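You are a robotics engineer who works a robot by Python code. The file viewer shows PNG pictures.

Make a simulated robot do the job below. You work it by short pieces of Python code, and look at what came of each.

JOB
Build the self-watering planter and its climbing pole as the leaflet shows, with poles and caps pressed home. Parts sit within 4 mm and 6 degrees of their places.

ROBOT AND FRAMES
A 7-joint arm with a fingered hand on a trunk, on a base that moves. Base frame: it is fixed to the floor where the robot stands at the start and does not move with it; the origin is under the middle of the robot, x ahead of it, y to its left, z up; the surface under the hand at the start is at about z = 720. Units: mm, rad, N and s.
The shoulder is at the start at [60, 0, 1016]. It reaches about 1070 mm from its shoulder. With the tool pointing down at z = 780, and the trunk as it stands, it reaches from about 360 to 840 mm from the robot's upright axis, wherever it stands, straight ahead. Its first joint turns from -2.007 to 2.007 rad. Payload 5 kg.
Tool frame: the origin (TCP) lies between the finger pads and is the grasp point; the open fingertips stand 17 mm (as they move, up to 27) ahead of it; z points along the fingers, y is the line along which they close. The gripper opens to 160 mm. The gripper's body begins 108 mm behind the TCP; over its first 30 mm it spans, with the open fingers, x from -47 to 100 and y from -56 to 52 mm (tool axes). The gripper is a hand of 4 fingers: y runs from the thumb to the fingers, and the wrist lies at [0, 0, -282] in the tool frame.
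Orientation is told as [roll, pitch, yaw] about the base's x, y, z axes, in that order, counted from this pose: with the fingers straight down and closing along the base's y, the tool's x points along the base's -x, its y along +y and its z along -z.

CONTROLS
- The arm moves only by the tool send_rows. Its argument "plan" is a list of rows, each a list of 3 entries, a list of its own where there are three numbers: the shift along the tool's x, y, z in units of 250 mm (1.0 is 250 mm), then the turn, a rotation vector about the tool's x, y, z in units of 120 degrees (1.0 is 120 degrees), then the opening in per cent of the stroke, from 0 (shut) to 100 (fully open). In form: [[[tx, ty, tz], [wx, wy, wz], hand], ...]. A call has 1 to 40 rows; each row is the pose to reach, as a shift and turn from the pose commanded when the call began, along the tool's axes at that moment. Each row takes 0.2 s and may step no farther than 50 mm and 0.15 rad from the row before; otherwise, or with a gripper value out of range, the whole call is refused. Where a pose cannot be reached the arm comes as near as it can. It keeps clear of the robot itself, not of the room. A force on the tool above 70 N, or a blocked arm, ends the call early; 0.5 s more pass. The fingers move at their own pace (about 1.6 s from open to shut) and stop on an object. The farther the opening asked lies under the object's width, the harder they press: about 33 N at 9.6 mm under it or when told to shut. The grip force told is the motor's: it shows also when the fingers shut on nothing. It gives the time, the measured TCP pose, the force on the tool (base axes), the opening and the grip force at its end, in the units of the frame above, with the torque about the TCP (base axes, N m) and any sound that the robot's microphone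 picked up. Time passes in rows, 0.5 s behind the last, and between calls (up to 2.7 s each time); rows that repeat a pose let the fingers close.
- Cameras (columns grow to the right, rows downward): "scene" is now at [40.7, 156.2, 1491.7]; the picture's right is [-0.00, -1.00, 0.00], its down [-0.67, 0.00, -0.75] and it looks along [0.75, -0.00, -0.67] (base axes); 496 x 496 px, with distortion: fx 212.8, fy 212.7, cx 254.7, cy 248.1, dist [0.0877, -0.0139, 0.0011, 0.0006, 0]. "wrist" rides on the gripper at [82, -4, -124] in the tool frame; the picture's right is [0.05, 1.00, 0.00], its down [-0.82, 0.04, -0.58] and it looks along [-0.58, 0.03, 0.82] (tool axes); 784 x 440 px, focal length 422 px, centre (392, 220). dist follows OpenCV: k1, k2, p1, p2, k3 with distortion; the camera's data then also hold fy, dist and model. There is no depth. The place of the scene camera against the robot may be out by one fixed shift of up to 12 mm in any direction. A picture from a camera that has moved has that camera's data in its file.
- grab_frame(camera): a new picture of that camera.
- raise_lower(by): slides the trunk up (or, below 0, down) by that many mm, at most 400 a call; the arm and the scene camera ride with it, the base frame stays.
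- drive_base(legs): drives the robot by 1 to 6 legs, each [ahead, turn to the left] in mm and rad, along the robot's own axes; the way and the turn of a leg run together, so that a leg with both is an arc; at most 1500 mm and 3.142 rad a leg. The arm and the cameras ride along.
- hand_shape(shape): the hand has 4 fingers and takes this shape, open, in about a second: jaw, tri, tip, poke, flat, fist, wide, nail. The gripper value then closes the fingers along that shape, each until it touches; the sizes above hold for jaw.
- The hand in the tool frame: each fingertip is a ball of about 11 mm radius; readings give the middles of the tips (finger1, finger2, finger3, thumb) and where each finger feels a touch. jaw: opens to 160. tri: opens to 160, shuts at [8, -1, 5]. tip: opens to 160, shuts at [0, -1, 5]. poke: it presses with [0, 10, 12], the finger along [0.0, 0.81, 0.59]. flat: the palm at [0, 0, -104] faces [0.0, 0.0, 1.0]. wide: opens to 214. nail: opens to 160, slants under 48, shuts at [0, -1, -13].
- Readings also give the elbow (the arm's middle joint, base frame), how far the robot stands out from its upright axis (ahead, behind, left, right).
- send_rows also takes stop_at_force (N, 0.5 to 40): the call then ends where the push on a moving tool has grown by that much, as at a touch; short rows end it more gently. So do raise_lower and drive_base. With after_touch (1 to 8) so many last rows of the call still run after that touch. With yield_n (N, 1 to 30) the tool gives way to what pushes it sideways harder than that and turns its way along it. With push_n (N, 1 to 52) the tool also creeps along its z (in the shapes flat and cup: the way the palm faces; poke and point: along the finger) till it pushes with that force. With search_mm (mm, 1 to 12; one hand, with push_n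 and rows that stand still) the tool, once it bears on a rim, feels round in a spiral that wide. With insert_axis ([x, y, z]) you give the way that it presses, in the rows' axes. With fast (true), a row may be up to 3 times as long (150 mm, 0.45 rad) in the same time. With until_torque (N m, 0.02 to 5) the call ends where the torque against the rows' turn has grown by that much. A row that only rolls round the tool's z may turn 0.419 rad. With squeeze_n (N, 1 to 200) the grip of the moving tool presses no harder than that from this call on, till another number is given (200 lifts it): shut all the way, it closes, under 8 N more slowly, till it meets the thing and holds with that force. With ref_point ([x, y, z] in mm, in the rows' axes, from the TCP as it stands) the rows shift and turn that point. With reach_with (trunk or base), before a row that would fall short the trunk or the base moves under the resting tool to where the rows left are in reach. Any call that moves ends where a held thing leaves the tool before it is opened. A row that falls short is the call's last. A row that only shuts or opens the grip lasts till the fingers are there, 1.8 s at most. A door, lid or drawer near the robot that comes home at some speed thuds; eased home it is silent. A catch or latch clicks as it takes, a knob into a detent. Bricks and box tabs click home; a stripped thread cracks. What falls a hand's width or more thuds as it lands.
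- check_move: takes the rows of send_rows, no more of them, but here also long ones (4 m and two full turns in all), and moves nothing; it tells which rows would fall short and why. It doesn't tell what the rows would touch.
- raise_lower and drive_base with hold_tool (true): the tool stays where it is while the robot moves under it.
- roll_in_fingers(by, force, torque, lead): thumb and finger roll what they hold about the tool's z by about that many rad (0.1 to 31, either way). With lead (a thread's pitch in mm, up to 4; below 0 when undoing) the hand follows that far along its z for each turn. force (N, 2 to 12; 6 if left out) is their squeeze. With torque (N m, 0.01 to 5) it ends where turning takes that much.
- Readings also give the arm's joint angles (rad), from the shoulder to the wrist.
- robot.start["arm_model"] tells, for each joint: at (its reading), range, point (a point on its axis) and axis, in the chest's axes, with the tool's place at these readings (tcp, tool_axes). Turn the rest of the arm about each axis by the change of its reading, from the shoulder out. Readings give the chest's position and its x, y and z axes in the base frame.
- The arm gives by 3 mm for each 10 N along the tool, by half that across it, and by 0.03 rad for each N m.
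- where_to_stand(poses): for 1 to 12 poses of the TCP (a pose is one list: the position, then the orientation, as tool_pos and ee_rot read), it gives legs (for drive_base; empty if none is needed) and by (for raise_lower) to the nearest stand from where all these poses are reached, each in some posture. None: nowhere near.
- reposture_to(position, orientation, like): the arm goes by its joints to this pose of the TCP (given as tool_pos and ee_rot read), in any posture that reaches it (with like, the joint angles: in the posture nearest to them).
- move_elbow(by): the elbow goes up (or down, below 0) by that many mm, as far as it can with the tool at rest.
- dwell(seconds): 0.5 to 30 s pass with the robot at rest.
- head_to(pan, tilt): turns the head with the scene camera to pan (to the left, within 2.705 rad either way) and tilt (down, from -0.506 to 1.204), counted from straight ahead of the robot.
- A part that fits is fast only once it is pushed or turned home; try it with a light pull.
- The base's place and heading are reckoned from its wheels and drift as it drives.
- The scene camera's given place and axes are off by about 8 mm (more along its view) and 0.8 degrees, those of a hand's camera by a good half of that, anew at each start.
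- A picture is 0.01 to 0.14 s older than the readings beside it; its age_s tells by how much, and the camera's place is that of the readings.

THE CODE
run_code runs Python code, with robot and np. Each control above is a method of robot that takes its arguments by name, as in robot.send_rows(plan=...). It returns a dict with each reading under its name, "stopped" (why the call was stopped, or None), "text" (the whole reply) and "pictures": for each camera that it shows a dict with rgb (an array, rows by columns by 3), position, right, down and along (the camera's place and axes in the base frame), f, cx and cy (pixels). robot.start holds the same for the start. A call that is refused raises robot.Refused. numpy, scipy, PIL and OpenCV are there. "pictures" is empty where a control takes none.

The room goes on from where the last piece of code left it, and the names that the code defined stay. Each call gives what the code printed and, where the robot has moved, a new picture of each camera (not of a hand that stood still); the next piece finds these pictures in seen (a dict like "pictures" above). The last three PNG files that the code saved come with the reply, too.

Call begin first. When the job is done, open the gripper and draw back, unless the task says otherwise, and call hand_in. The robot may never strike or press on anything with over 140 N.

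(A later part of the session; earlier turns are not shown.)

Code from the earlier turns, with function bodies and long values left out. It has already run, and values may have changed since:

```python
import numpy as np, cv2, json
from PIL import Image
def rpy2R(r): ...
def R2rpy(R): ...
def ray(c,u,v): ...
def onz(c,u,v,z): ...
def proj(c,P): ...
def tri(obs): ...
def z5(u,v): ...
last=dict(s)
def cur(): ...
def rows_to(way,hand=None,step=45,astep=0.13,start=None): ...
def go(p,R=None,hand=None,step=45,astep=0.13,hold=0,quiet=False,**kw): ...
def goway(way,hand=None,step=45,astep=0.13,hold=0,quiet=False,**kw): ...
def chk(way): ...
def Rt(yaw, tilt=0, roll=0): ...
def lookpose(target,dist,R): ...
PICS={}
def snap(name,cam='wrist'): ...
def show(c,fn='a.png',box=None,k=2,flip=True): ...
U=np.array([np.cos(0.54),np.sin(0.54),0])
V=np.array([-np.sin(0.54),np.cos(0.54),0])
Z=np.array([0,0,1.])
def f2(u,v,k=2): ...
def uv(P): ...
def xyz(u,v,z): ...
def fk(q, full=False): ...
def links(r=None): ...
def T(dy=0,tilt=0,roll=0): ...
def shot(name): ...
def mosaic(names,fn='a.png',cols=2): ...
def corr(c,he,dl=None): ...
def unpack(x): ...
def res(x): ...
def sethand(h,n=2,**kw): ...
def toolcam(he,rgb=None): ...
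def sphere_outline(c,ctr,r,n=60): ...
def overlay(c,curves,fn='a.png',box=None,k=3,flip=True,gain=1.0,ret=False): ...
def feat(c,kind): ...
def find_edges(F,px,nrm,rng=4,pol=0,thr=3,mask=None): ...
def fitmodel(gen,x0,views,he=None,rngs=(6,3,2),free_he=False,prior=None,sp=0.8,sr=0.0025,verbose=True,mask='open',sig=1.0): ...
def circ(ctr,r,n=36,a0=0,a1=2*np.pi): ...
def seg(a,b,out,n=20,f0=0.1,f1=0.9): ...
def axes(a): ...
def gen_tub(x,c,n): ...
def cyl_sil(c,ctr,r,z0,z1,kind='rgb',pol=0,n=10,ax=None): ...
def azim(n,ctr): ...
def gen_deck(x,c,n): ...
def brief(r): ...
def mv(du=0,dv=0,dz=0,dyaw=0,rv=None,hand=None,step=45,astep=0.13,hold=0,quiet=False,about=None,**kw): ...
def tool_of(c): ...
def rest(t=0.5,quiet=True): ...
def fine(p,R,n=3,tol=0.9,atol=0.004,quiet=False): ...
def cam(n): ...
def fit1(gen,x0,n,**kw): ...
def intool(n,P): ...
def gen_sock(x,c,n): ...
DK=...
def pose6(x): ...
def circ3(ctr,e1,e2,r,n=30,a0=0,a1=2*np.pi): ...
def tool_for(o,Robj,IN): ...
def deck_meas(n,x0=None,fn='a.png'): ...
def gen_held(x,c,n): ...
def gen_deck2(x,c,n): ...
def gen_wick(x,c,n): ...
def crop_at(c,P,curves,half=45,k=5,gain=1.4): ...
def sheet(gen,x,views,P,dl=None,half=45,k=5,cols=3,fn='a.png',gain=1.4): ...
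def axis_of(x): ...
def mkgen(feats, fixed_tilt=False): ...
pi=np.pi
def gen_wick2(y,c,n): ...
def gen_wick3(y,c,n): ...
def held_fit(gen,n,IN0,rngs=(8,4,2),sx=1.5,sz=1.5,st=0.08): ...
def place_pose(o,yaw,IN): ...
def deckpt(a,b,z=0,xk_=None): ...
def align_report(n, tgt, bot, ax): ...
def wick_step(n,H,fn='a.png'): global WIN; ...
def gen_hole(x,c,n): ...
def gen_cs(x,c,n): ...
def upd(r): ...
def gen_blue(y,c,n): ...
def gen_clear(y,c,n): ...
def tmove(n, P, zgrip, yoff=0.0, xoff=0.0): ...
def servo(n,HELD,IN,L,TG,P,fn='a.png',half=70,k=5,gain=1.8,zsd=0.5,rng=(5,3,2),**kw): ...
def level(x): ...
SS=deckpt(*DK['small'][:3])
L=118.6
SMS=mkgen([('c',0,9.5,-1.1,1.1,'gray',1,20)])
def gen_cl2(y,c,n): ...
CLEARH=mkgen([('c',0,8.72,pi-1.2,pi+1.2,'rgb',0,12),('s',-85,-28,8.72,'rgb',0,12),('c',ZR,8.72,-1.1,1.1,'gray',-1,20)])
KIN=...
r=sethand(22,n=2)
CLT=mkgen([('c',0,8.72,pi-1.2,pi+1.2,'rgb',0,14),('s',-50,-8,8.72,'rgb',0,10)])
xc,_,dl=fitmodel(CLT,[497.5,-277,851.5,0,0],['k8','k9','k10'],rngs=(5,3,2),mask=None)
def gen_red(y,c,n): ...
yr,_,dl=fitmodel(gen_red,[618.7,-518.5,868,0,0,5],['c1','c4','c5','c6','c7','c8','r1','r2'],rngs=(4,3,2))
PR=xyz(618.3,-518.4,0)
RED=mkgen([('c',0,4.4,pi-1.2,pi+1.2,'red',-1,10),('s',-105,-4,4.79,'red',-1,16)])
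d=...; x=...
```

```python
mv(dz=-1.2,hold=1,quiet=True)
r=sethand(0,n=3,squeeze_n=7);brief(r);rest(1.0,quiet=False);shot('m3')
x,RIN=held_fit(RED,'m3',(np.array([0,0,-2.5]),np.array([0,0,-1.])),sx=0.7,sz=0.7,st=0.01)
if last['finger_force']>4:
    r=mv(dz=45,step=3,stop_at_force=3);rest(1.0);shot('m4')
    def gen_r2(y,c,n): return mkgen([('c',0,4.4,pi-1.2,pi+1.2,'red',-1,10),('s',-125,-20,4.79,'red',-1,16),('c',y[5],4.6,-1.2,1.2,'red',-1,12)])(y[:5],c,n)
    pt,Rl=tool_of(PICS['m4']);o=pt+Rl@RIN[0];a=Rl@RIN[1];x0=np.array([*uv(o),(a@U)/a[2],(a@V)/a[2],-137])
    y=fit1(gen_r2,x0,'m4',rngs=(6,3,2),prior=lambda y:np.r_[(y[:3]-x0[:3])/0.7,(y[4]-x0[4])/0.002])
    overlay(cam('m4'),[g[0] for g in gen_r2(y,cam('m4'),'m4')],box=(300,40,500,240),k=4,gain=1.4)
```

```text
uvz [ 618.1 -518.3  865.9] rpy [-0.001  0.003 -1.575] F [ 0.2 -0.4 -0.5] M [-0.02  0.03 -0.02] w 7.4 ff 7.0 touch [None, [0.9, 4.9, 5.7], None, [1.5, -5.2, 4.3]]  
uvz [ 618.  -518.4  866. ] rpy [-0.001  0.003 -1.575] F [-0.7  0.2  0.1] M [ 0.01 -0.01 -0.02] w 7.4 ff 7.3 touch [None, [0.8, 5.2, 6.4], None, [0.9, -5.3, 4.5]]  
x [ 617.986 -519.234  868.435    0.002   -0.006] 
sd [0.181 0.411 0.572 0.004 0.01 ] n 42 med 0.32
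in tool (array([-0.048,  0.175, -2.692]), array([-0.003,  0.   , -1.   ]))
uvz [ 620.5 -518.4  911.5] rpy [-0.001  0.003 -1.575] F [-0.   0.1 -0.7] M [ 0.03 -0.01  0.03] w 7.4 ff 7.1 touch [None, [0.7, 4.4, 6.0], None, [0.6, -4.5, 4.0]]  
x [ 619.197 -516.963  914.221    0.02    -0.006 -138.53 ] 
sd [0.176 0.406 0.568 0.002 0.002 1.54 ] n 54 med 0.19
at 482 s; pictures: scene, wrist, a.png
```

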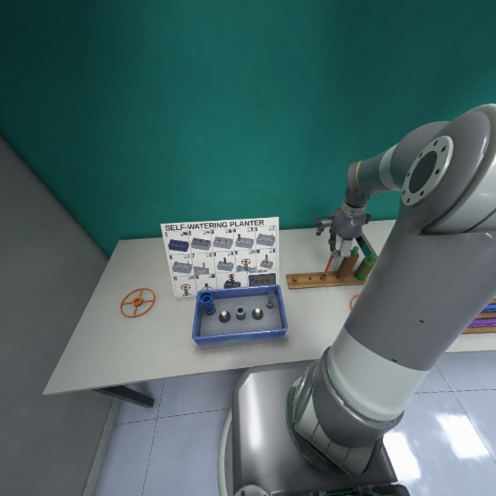

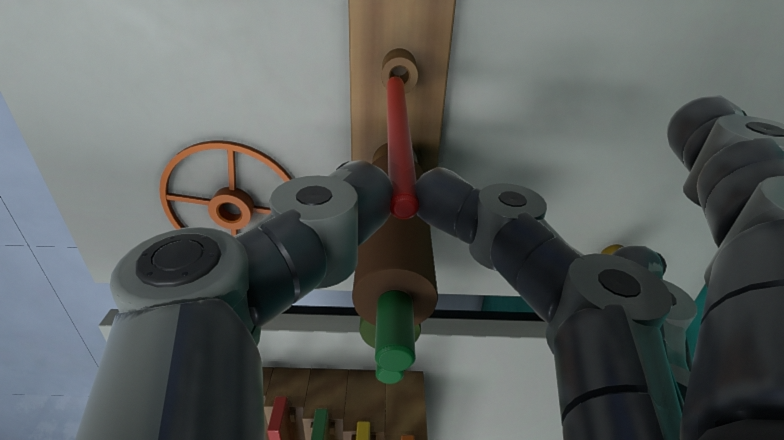

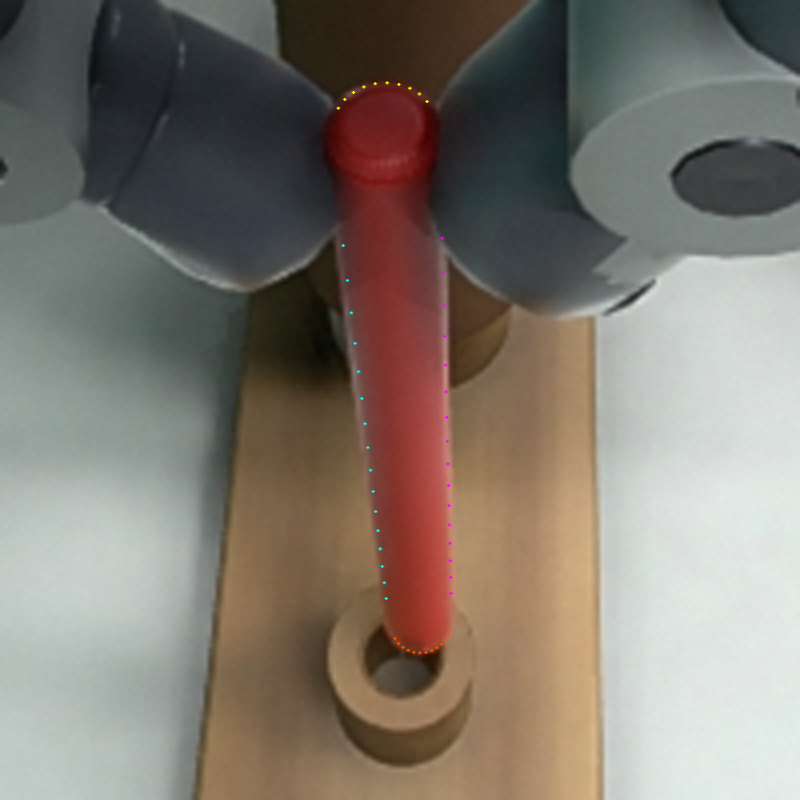

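```python
LR=137.7
REDH=mkgen([('c',0,4.4,pi-1.2,pi+1.2,'red',-1,10),('s',-130,-25,4.79,'red',-1,16),('c',-LR,4.6,-1.2,1.2,'red',-1,14)])
x,RIN=held_fit(REDH,'m4',RIN,sx=0.5,sz=0.5,st=0.03)
mv(dz=130,step=20,hold=1)
CT=xyz(498.2,-276.8,852.5)
pW,RW=place_pose(CT+Z*(LR+45),0.0,RIN)
way=[(xyz(540,-350,1040),T(-0.8)),(pW,RW)];chk(way+[(pW-Z*170,RW)])
goway(way,step=25,hold=2);fine(pW,RW);print(links(),last['joint angles'])
shot('m5');x,RIN=held_fit(REDH,'m5',RIN,rngs=(12,5,2),sx=0.5,sz=0.5,st=0.05)
TUBE=mkgen([('c',0,8.72,-1.3,1.3,'gray',-1,14),('c',0,5.9,-1.6,1.6,'gray',1,14),('s',-55,-6,8.72,'rgb',0,8)])
overlay(cam('m5'),[g[0] for g in REDH(x,cam('m5'),'m5')+TUBE(uv(CT),cam('m5'),'m5')],box=(330,10,470,130),k=8,gain=1.6)
```

```text
x [ 619.106 -517.006  914.184    0.019   -0.008] 
sd [0.192 0.308 0.415 0.002 0.002] n 56 med 0.17
in tool (array([-0.01 ,  0.185, -2.704]), array([-0.005,  0.018, -1.   ]))
uvz [ 619.8 -519.3 1038.8] rpy [-0.001  0.003 -1.575] F [ 0.2 -0.6 -1. ] M [-0.01 -0.01  0.  ] w 7.3 ff 7.0 touch [None, [0.6, 5.4, 6.7], None, [-0.3, -4.5, 3.9]]  
every row is in reach
fingertips at the last pose, as now bent (base frame): [[494.0, 85.0, 860.0], [562.0, 30.0, 857.0], [545.0, 115.0, 860.0], [577.0, 5.0, 859.0]]
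uvz [ 496.  -274.9 1032.8] rpy [ 0.011 -0.01   0.001] F [-0.6 -0.7 -0.2] M [-0.05 -0.01  0.02] w 7.3 ff 7.2 touch [None, [0.7, 4.4, 5.6], None, [1.5, -5.5, 4.0]]  
uvz [ 498.6 -278.4 1032. ] rpy [ 0.02  -0.009  0.004] F [-0.2  0.5 -0.6] M [-0.01 -0.   -0.01] w 7.3 ff 6.8 touch [None, [0.7, 5.3, 6.0], None, [1.9, -4.6, 3.8]]  
[array([ 176.235, -334.05 , 1019.7  ]), array([ 110.69 , -296.199, 1401.166]), array([ 495.925, -282.165, 1314.295]), array([ 498.703, -276.847, 1032.659])] [0.342, -0.286, 0.396, 2.159, -0.29, 1.47, -1.983]
x [ 497.858 -277.107 1034.422   -0.009    0.006] 
sd [0.315 0.193 0.413 0.002 0.003] n 56 med 0.35
in tool (array([ 0.397,  0.426, -2.484]), array([-0.003,  0.025, -1.   ]))
at 491 s; pictures: scene, wrist, a.png
```

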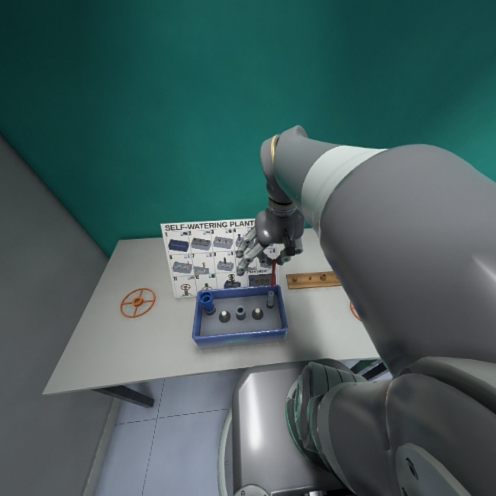

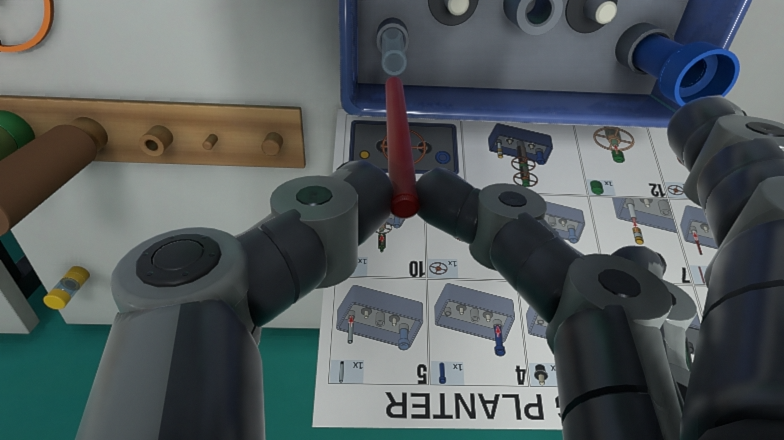

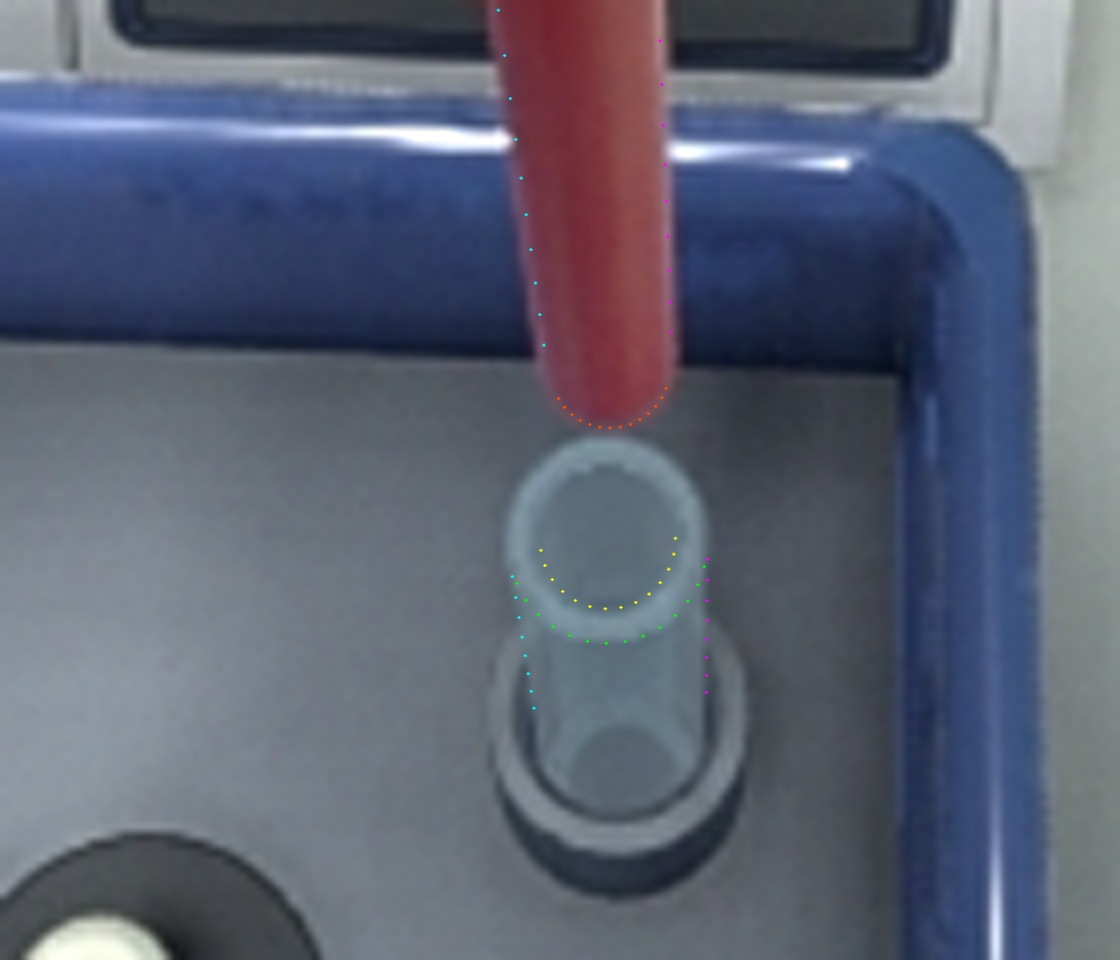

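```python
TUBE=mkgen([('c',0,8.72,-1.3,1.3,'gray',-1,16),('c',0,6.3,-1.4,1.4,'gray',1,14),('c',0,8.72,1.3,2.0,'gray',-1,5),('c',0,8.72,-2.0,-1.3,'gray',-1,5)])
kw=dict(half=55,k=7,sx=0.4,sz=0.4,st=0.03,rng=(3,2,2))
d,RIN,x=servo('m5',REDH,RIN,LR,TUBE,CT,None,**kw)
mv(d[0],d[1],d[2]+18,rv=level(x),about=xyz(*x[:3])-LR*axis_of(x),step=8,astep=0.02,stop_at_force=2,hold=1);rest()
d,RIN,x=servo('m6',REDH,RIN,LR,TUBE,CT,'a.png',**kw)
for i in range(4):
    mv(0.8*d[0],0.8*d[1],d[2]+6,step=3,hold=1,quiet=True);rest()
    d,RIN,x=servo('m7',REDH,RIN,LR,TUBE,CT,'b.png',**kw)
    if np.hypot(d[0],d[1])<0.6: break
```

```text
x [ 497.808 -277.08  1034.431   -0.009    0.006] 
sd [0.257 0.197 0.333 0.002 0.003] n 56 med 0.42
in tool (array([ 0.446,  0.453, -2.493]), array([-0.002,  0.026, -1.   ]))
target [ 498.226 -276.668  852.495]
target-axis [-1.283  1.516] target-bottom [ -0.869   1.248 -44.244] lean [-0.009  0.006]
uvz [ 498.5 -275.9 1005.5] rpy [0.027 0.    0.004] F [ 0.5 -0.3 -0.2] M [-0.01  0.03 -0.01] w 7.3 ff 7.2 touch [None, [0.4, 5.0, 5.5], None, [1.1, -5.6, 4.0]]  
x [ 497.927 -276.405 1008.445   -0.      -0.001] 
sd [0.253 0.192 0.335 0.002 0.002] n 56 med 0.4
in tool (array([ 0.506,  0.633, -2.496]), array([-0.001,  0.027, -1.   ]))
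target [ 498.897 -276.947  852.505]
target-axis [ 0.937 -0.684] target-bottom [  0.941  -0.667 -18.24 ] lean [-0.    -0.001]
x [ 500.015 -278.204  997.497    0.001    0.001] 
sd [0.254 0.188 0.335 0.002 0.003] n 56 med 0.3
in tool (array([ 0.515,  0.817, -2.536]), array([-0.001,  0.027, -1.   ]))
target [ 499.969 -277.268  852.519]
target-axis [0.112 1.022] target-bottom [ 0.104  1.018 -7.278] lean [0.001 0.001]
x [ 499.459 -275.966  994.585   -0.001   -0.001] 
sd [0.256 0.194 0.336 0.002 0.003] n 56 med 0.37
in tool (array([ 0.522,  0.732, -2.583]), array([-0.001,  0.027, -1.   ]))
target [ 499.217 -275.868  852.518]
target-axis [-0.318 -0.059] target-bottom [-0.316 -0.054 -4.368] lean [-0.001 -0.001]
at 496 s; pictures: scene, wrist, a.png, b.png
```

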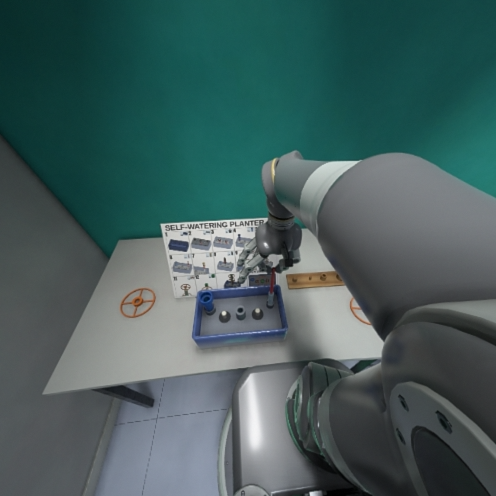

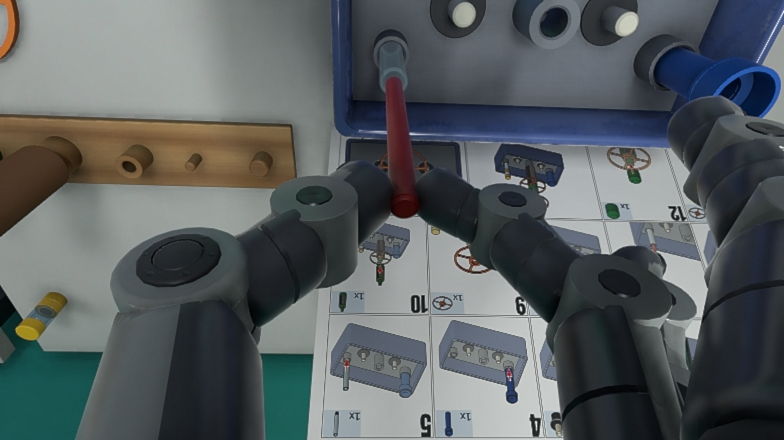

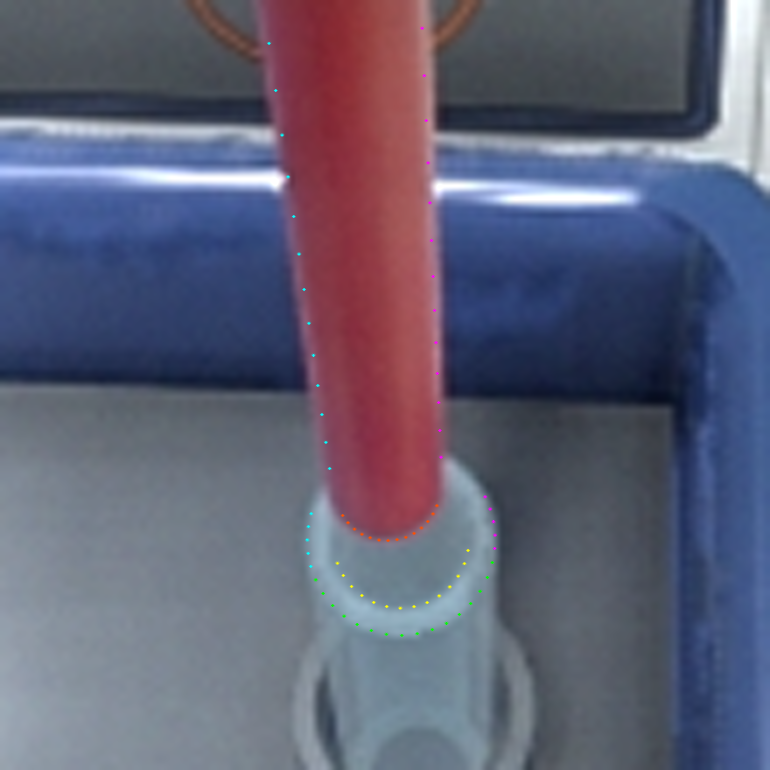

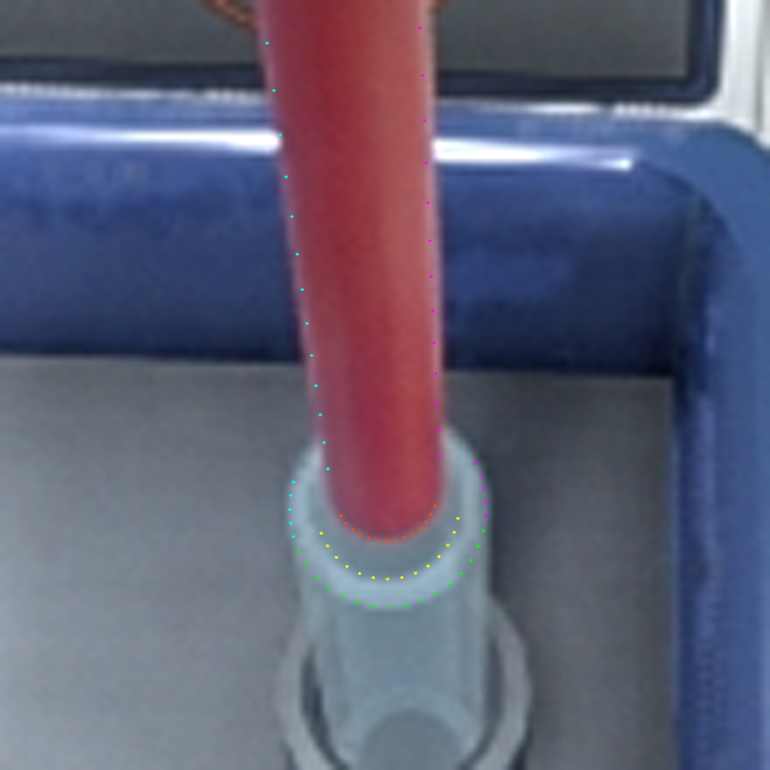

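```python
r=mv(-0.2,0,-22,step=1.5,stop_at_force=2);rest();shot('m8')
overlay(cam('m8'),[],box=(330,30,470,230),k=4,gain=1.6)
if not r['stopped']:
    r=mv(dz=-60,step=3,stop_at_force=2.5)
    if not r['stopped']: r=mv(dz=-48,step=2,stop_at_force=2.5)
    rest(quiet=False);shot('m9');overlay(cam('m9'),[],'b.png',box=(300,70,500,250),k=4,gain=1.8)
```

```text
uvz [ 500.5 -277.4  970.9] rpy [0.026 0.001 0.003] F [ 0.5 -0.8 -1.2] M [ 0.01 -0.02 -0.03] w 7.3 ff 6.6 touch [None, [1.9, 5.1, 5.6], None, [1.1, -5.1, 4.1]]  
uvz [ 501.1 -276.6  910.9] rpy [0.029 0.001 0.003] F [-0.1  0.4  0.3] M [ 0.03 -0.03  0.01] w 7.3 ff 7.0 touch [None, [0.7, 5.7, 6.0], None, [1.4, -5.2, 3.4]]  
uvz [ 501.1 -278.7  866.4] rpy [0.029 0.001 0.003] F [ 0.  -0.1  1.8] M [0. 0. 0.] w 8.1 ff 7.3 touch [None, [1.7, 5.9, 6.4], None, [0.9, -5.2, 4.5]]  STOP stopped in row 24: the force on the tool changed by as much as was asked; the commanded pose now lies on the r
uvz [ 501.1 -278.6  866.5] rpy [0.029 0.001 0.003] F [-0.6 -0.6  1.2] M [ 0.01 -0.02 -0.04] w 8.1 ff 7.2 touch [None, [0.8, 5.8, 6.2], None, [1.4, -5.2, 3.7]]
at 510 s; pictures: scene, wrist, a.png, b.png
```

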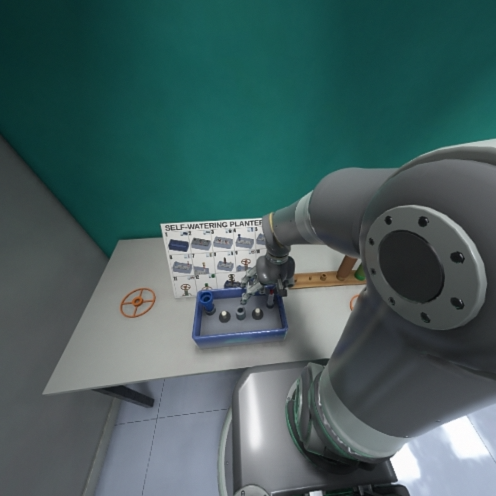

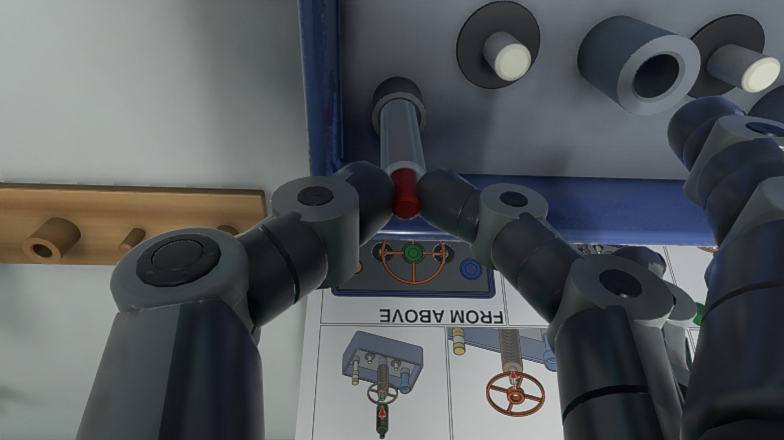

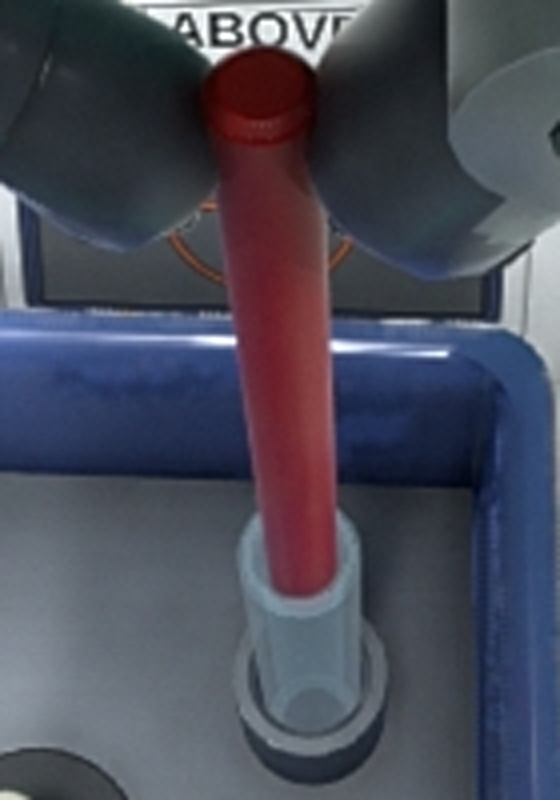

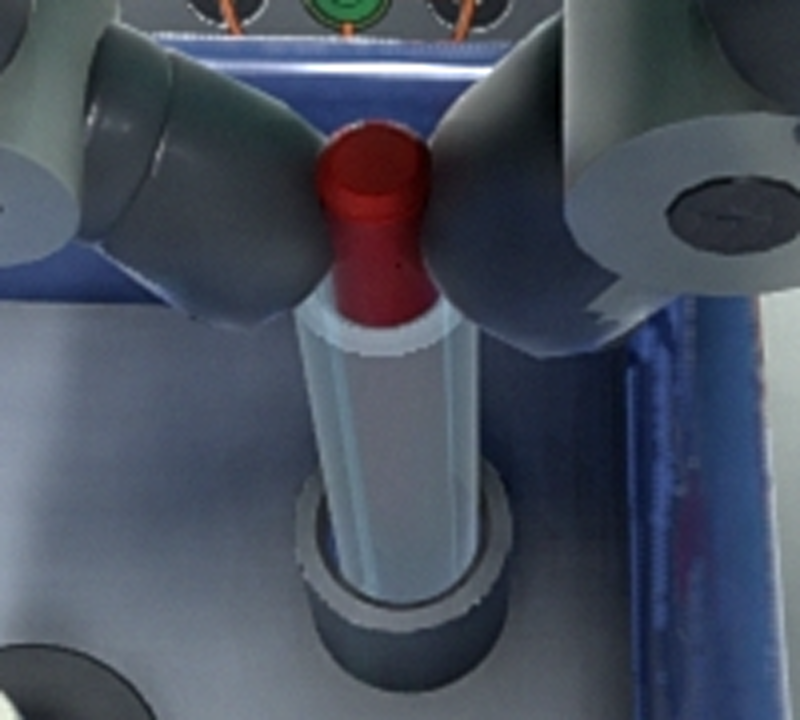

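```python
r=sethand(20,n=2);brief(r)
mv(dz=45,step=8,stop_at_force=4);rest();shot('n1')
go(xyz(500,-277,940),T(-pi/2),hold=1);rest();shot('n2')
PY=xyz(832.4,-687.6,0)
goway([(xyz(540,-350,1020),T(-pi/2)),(xyz(800,-600,1020),T(-pi/2))],hand=30,hold=1)
go(xyz(825,-640,860),T(-pi/2),step=25,hold=1);rest();shot('y1');print(links())
go(xyz(790,-687,860),T(-0.3),step=25,hold=1);rest();shot('y2');print(links(),last['joint angles'])
Image.fromarray(np.hstack([crop_at(cam(n),P,[],70,5,1.5) for n,P in (('n1',CT),('y1',PY+Z*750),('y2',PY+Z*750))])).save('a.png')
```

```text
uvz [ 501.2 -278.6  866.3] rpy [0.029 0.001 0.003] F [0.4 0.3 0.1] M [ 0.01  0.01 -0.03] w 31.9 ff 0.1   
uvz [ 500.6 -277.8  912.5] rpy [0.029 0.001 0.003] F [ 0.3 -0.3  0.4] M [ 0.01 -0.03  0.02] w 31.9 ff 0.1   
uvz [ 499.8 -275.9  939.4] rpy [ 0.    -0.008 -1.573] F [ 0.6  0.1 -0.1] M [-0.   -0.02 -0.03] w 32.0 ff 0.1   
uvz [ 795.9 -603.8 1018. ] rpy [-0.001  0.    -1.573] F [-0.6 -0.4  0.1] M [-0.04 -0.02  0.  ] w 47.8 ff 0.0   
uvz [ 825.7 -639.9  860.2] rpy [ 0.007  0.    -1.571] F [-4.4 -0.1  0.4] M [-0.01 -0.21  0.09] w 47.8 ff 0.0 touch [[31.8, 134.6, -10.1], None, [-29.5, 135.4, -10.6], None]  
[array([ 175.823, -334.155, 1020.024]), array([ 460.466, -505.743, 1221.989]), array([ 823.208, -639.923, 1140.974]), array([ 824.65 , -639.789,  859.278])]
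uvz [ 794.4 -686.5  860.4] rpy [ 0.001  0.006 -0.295] F [-1.5  0.3  0.4] M [ 0.03 -0.02 -0.01] w 47.8 ff 0.1   
[array([ 176.046, -334.757, 1019.394]), array([ 433.188, -547.127, 1219.448]), array([ 794.435, -686.778, 1141.022]), array([ 792.669, -685.6  ,  859.33 ])] [0.766, 0.939, 0.475, 1.004, -0.841, 1.529, -2.049]
at 527 s; pictures: scene, wrist
```

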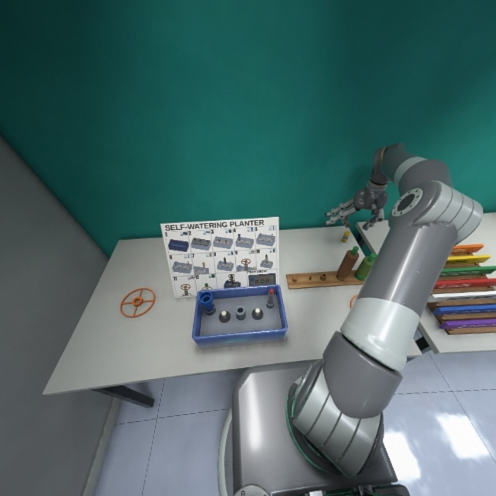

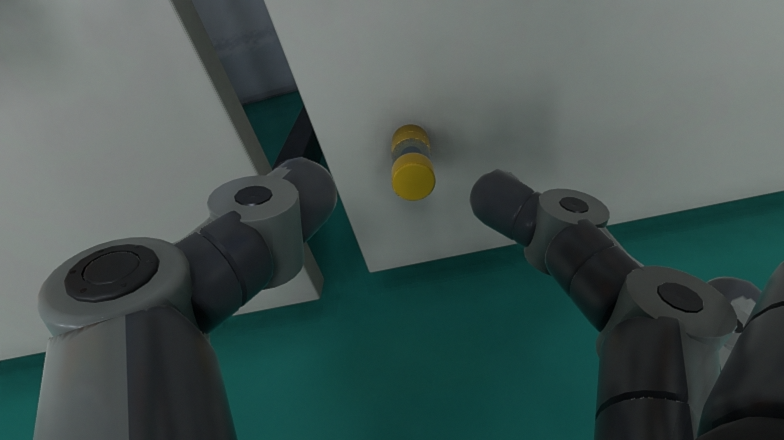

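```python
def gen_yel(y,c,n):
    return mkgen([('c',y[2],y[3],pi-1.3,pi+1.3,'orange',-1,12),('s',y[2]-10,y[2]-2,y[3],'orange',-1,4),('s',723,735,y[4],'orange',-1,4),('c',720.7,y[4],-1.2,1.2,'orange',-1,10)])([y[0],y[1],0],c,n)
yy,_,dl=fitmodel(gen_yel,[832.4,-687.6,775.5,11.5,11.5],['c1','c2','c4','c6','c9','y1','y2','g4'][:7],rngs=(4,3,2),mask=None)
sheet(gen_yel,yy,['c4','y1','y2'],PY+Z*750,dl,half=55,k=5,fn='y.png',gain=1.7)
Image.fromarray(np.hstack([crop_at(cam(n),P,[],70,5,1.5) for n,P in (('n1',CT),('n2',CT))])).save('n.png')
```

```text
x [ 833.063 -688.055  775.395   12.048   12.356] 
sd [0.46  0.462 0.502 0.125 0.175] n 266 med 0.2
at 527 s; pictures: y.png, n.png
```

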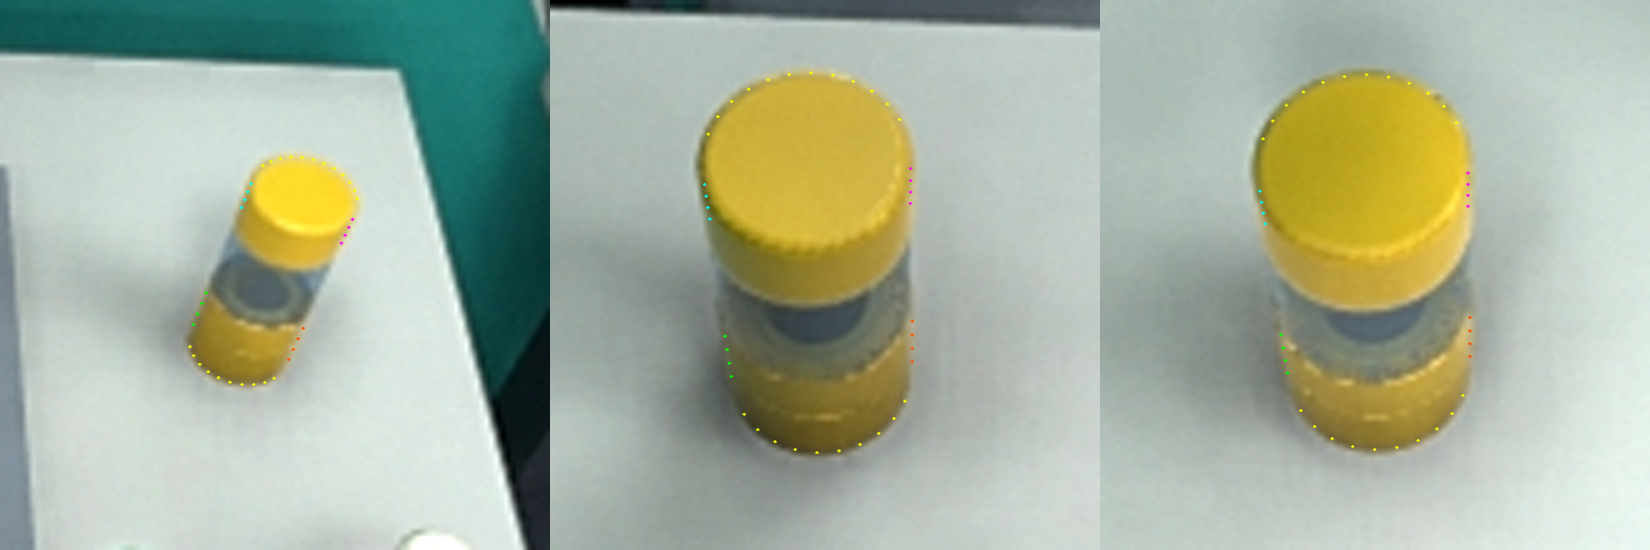

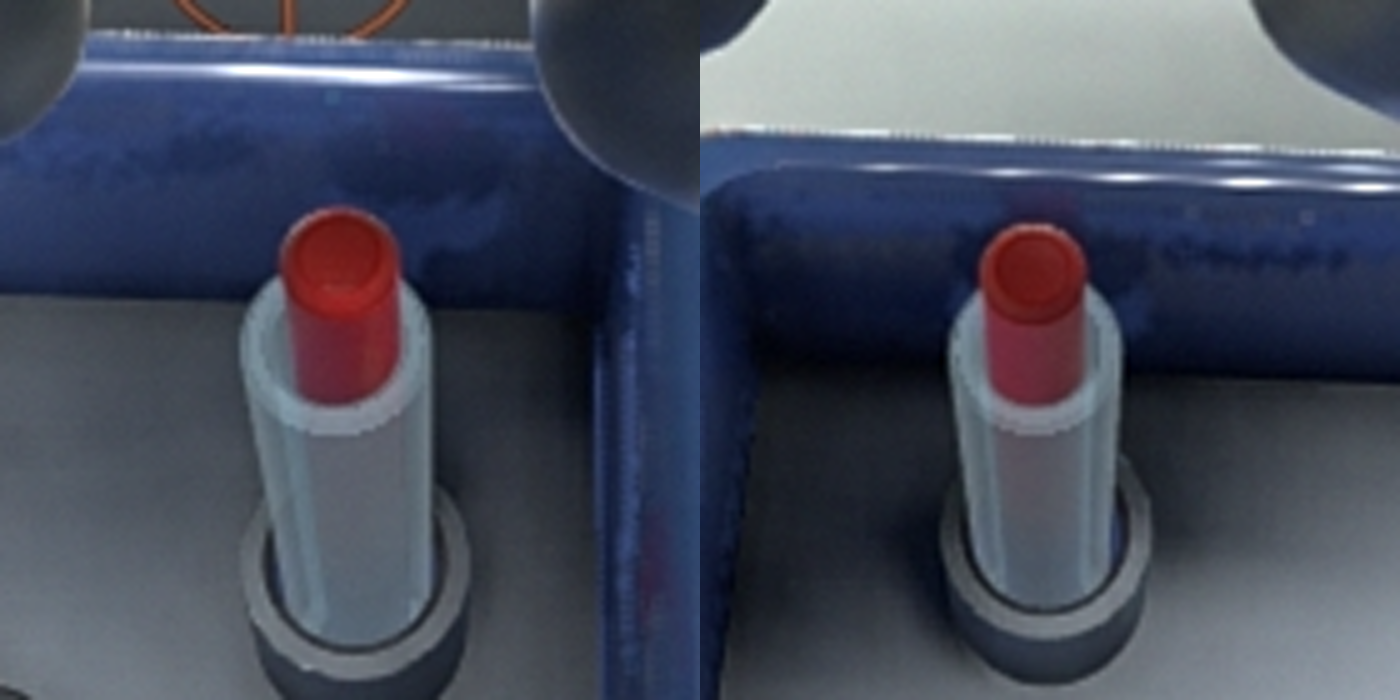

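```python
PY=xyz(833.0,-688.0,0)
YEL=mkgen([('c',0,12.05,pi-1.3,pi+1.3,'orange',-1,16),('s',-52,-38,12.36,'orange',-1,6),('c',-54.7,12.36,-1.2,1.2,'orange',-1,14)])
go(PY+Z*808,T(0),step=15,hold=1,stop_at_force=4);fine(PY+Z*808,T(0));shot('y3')
x=fit1(YEL,[833,-688,775.4],'y3',rngs=(6,3,2),prior=lambda x:(x[2]-775.4)/0.7);print(intool('y3',xyz(*x[:3])))
d=tmove('y3',xyz(*x[:3]),-4.5);mv(0.7*d[0],0.7*d[1],d[2],step=5,stop_at_force=4,hold=1);rest()
shot('y4');x=fit1(YEL,[833,-688,775.4],'y4',rngs=(6,3,2),prior=lambda x:(x[2]-775.4)/0.7);t=intool('y4',xyz(*x[:3]));print(t)
if max(abs(t[:2]))>1.2: mv(*(0.6*tmove('y4',xyz(*x[:3]),t[2])),hold=2)
r=sethand(0,n=3,squeeze_n=10);brief(r);rest(0.5)
mv(dz=25,step=5,hold=1);rest(1.0,quiet=False);shot('y5')
x,YIN=held_fit(YEL,'y5',(np.array([0,0,t[2]]),np.array([0,0,-1.])),sx=1,sz=0.7)
overlay(cam('y5'),[g[0] for g in YEL(x,cam('y5'),'y5')],'y.png',box=(320,90,480,260),k=4,gain=1.6)
```

```text
uvz [ 832.6 -686.9  808. ] rpy [0.002 0.002 0.002] F [-0.7 -0.4 -0.5] M [ 0.    0.02 -0.02] w 47.8 ff 0.1   
uvz [ 832.2 -689.7  808.6] rpy [-0.005 -0.003  0.001] F [-0.3  0.2  0. ] M [ 0.02  0.01 -0.02] w 47.8 ff 0.1   
x [ 831.395 -687.291  775.751] 
sd [0.277 0.135 0.525] n 42 med 0.13
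[-0.005  1.677 31.937]
uvz [ 832.  -688.5  772.9] rpy [-0.005 -0.003  0.001] F [-0.5 -0.2 -0.6] M [-0.02 -0.03 -0.02] w 47.8 ff 0.0   
x [ 832.71  -688.824  776.111] 
sd [0.266 0.108 0.409] n 42 med 0.13
[ 0.041  1.14  -4.386]
uvz [ 832.  -688.4  772.8] rpy [-0.005 -0.003  0.001] F [-0.2  0.5  0.7] M [-0.02  0.02  0.01] w 20.2 ff 9.1 touch [None, [-0.3, 11.0, 5.8], None, [-0.3, -14.5, 4.5]]  
uvz [ 833.6 -687.6  796.8] rpy [-0.005 -0.005  0.001] F [-0.2 -0.1  0.3] M [-0.01  0.03 -0.03] w 20.2 ff 10.1 touch [None, [-0.2, 11.3, 5.9], None, [-0.9, -14.2, 4.1]]  
uvz [ 833.6 -687.6  796.3] rpy [-0.005 -0.003  0.001] F [ 0.5 -0.8 -0.1] M [-0.01  0.02  0.03] w 20.2 ff 10.2 touch [None, [-0.2, 10.7, 5.0], None, [0.3, -14.3, 3.9]]  
x [ 832.989 -688.882  802.18     0.019   -0.008] 
sd [0.53  0.185 0.578 0.008 0.005] n 42 med 0.07
in tool (array([-0.885, -0.991, -4.915]), array([-0.024, -0.012, -1.   ]))
at 541 s; pictures: scene, wrist, y.png
```

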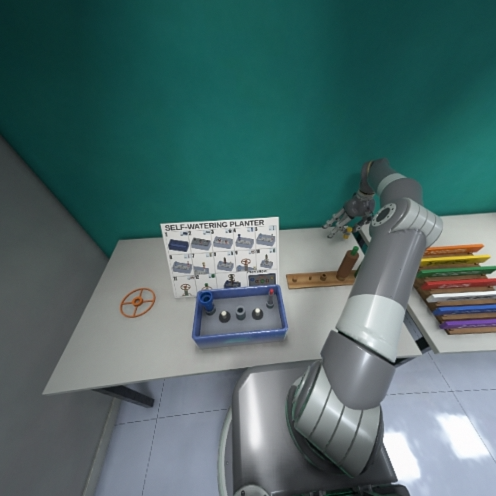

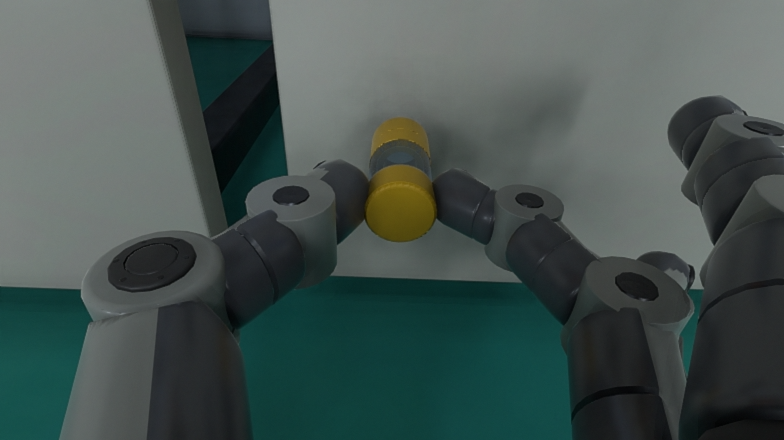

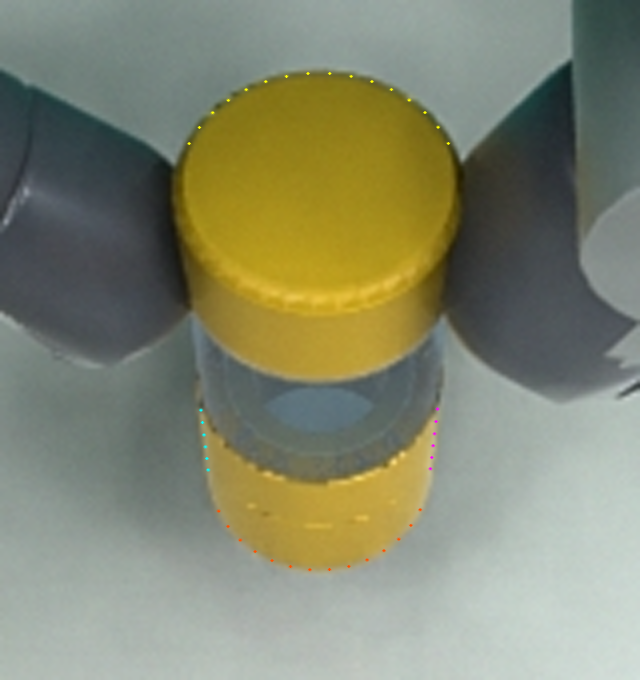

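```python
held_fit(YEL,'y4',(np.array([0,1,t[2]]),np.array([0,0,-1.])),sx=1,sz=0.7)
LY=54.7
go(xyz(810,-688,1020),T(0),step=25,hold=1)
pW,RW=place_pose(CT+Z*(LY+50),0.0,YIN)
way=[(xyz(600,-400,1030),T(0)),(pW+Z*40,RW),(pW,RW)];chk(way+[(pW-Z*70,RW)])
goway(way,step=25,hold=2);fine(pW,RW);print(links(),last['joint angles'])
TUBE2=mkgen([('c',0,8.72,-1.3,1.3,'gray',-1,18),('s',-50,-3,8.72,'rgb',0,10)])
kw=dict(half=70,k=5,sx=0.7,sz=0.5,st=0.03,rng=(4,2,2))
def TUBE3(x,c,n): 
    o=xyz(*x[:3]);a=o-deckpt(*DK['small'][:3]);return TUBE2([*x[:3],0.5*(a@U)/a[2],0.5*(a@V)/a[2]],c,n)
d,YIN,x=servo('y6',YEL,YIN,LY,TUBE2,CT,'y.png',**kw)
```

```text
x [ 832.745 -688.875  776.199    0.003   -0.001] 
sd [0.522 0.184 0.579 0.007 0.005] n 42 med 0.06
in tool (array([ 0.006,  1.088, -4.474]), array([-0.007, -0.008, -1.   ]))
uvz [ 808.4 -688.4 1021.1] rpy [-0.005 -0.005  0.001] F [-0.3  1.2  0.9] M [ 0.02 -0.01  0.  ] w 20.3 ff 10.1 touch [None, [-0.3, 11.6, 6.4], None, [0.0, -14.1, 4.3]]  
every row is in reach
fingertips at the last pose, as now bent (base frame): [[493.0, 85.0, 880.0], [558.0, 36.0, 879.0], [540.0, 123.0, 883.0], [580.0, -1.0, 881.0]]
uvz [ 495.6 -276.9  954.2] rpy [-0.011 -0.019  0.   ] F [ 0.8  0.2 -0.6] M [ 0.03 -0.01 -0.02] w 20.3 ff 10.0 touch [None, [-0.2, 10.7, 5.7], None, [0.3, -14.6, 3.7]]  
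uvz [ 499.  -275.9  952.7] rpy [-0.01  -0.027 -0.002] F [-0.2 -0.2  0.1] M [-0.01  0.01  0.07] w 20.3 ff 10.0 touch [None, [0.6, 11.5, 5.5], None, [0.1, -14.0, 3.0]]  
[array([ 176.012, -334.618, 1019.6  ]), array([ 132.729, -278.232, 1401.953]), array([ 490.418, -273.468, 1234.078]), array([ 497.787, -276.241,  952.489])] [0.586, -0.253, 0.667, 2.316, -0.154, 1.182, -1.894]
x [ 499.588 -277.545  957.021   -0.       0.002] 
sd [0.396 0.192 0.408 0.007 0.005] n 39 med 0.1
in tool (array([-0.998, -0.947, -5.058]), array([-0.028, -0.009, -1.   ]))
target [ 498.514 -277.468  852.546]
target-axis [-1.122  0.263] target-bottom [ -1.099   0.174 -49.776] lean [-0.     0.002]
at 553 s; pictures: scene, wrist, y.png
```

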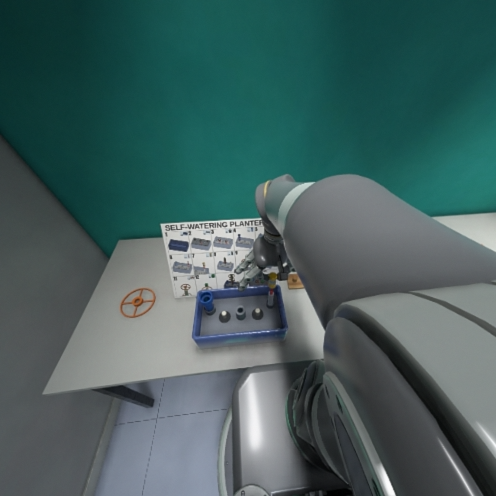

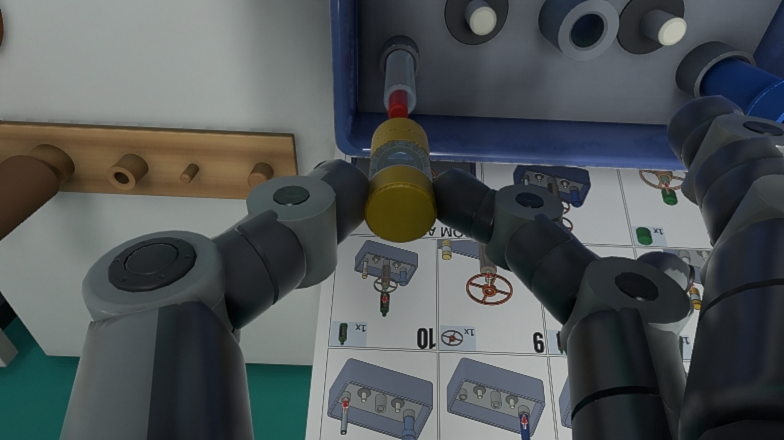

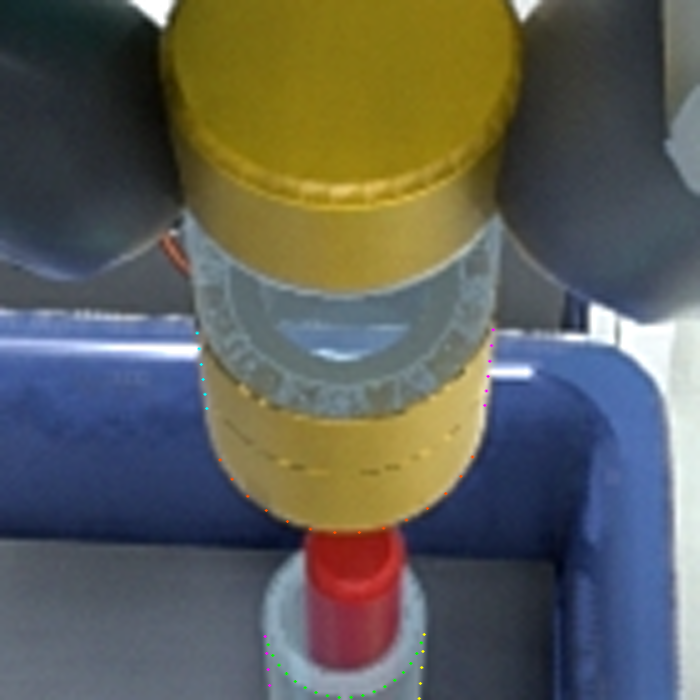

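```python
for i in range(4):
    mv(0.8*d[0],0.8*d[1],d[2]+24,step=5,hold=1,quiet=True);rest()
    d,YIN,x=servo('y7',YEL,YIN,LY,TUBE2,CT,'y.png',**kw)
    if np.hypot(d[0],d[1])<0.6: break
if np.hypot(d[0],d[1])<0.9:
    r=mv(0.5*d[0],0.5*d[1],-42,step=1.5,stop_at_force=3);rest(quiet=False);shot('y8')
    x,YIN=held_fit(YEL,'y8',YIN,sx=0.7,sz=0.7,st=0.04);print('bottom z',x[2]-LY)
    overlay(cam('y8'),[g[0] for g in YEL(x,cam('y8'),'y8')],'n.png',box=(320,50,480,260),k=4,gain=1.6)
```

```text
x [ 498.124 -274.995  932.072   -0.002    0.003] 
sd [0.398 0.199 0.409 0.007 0.006] n 41 med 0.21
in tool (array([-0.978, -0.915, -5.136]), array([-0.027, -0.008, -1.   ]))
target [ 498.043 -276.503  852.571]
target-axis [-0.246 -1.234] target-bottom [ -0.195  -1.32  -24.801] lean [-0.002  0.003]
x [ 497.592 -276.351  931.297   -0.002    0.004] 
sd [0.398 0.2   0.409 0.007 0.005] n 41 med 0.19
in tool (array([-0.931, -0.884, -5.202]), array([-0.027, -0.006, -1.   ]))
target [ 498.252 -276.963  852.569]
target-axis [ 0.519 -0.302] target-bottom [  0.562  -0.396 -24.029] lean [-0.002  0.004]
x [ 498.126 -276.427  932.725   -0.003    0.005] 
sd [0.398 0.206 0.41  0.006 0.006] n 42 med 0.22
in tool (array([-0.875, -0.902, -5.265]), array([-0.026, -0.006, -1.   ]))
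target [ 498.421 -276.178  852.574]
target-axis [0.081 0.674] target-bottom [  0.149   0.539 -25.452] lean [-0.003  0.005]
uvz [ 498.5 -277.   891. ] rpy [-0.01  -0.027 -0.002] F [0.7 0.  1.4] M [-0.01 -0.01  0.03] w 20.3 ff 10.1 touch [None, [0.1, 11.4, 6.0], None, [0.7, -14.1, 4.9]]  STOP stopped in row 27: the force on the tool changed by as much as was asked; the commanded pose now lies on the r
uvz [ 497.6 -276.   891.9] rpy [-0.01  -0.027 -0.002] F [0.8 0.8 1.2] M [0.03 0.02 0.01] w 20.3 ff 9.9 touch [None, [-0.2, 10.4, 5.6], None, [-0.3, -13.8, 5.0]]  
x [ 497.785 -277.229  895.406    0.005    0.001] 
sd [0.482 0.226 0.51  0.007 0.006] n 42 med 0.22
in tool (array([-0.941, -0.909, -5.485]), array([-0.033, -0.009, -0.999]))
bottom z 840.7062633417712
at 563 s; pictures: scene, wrist, y.png, n.png
```

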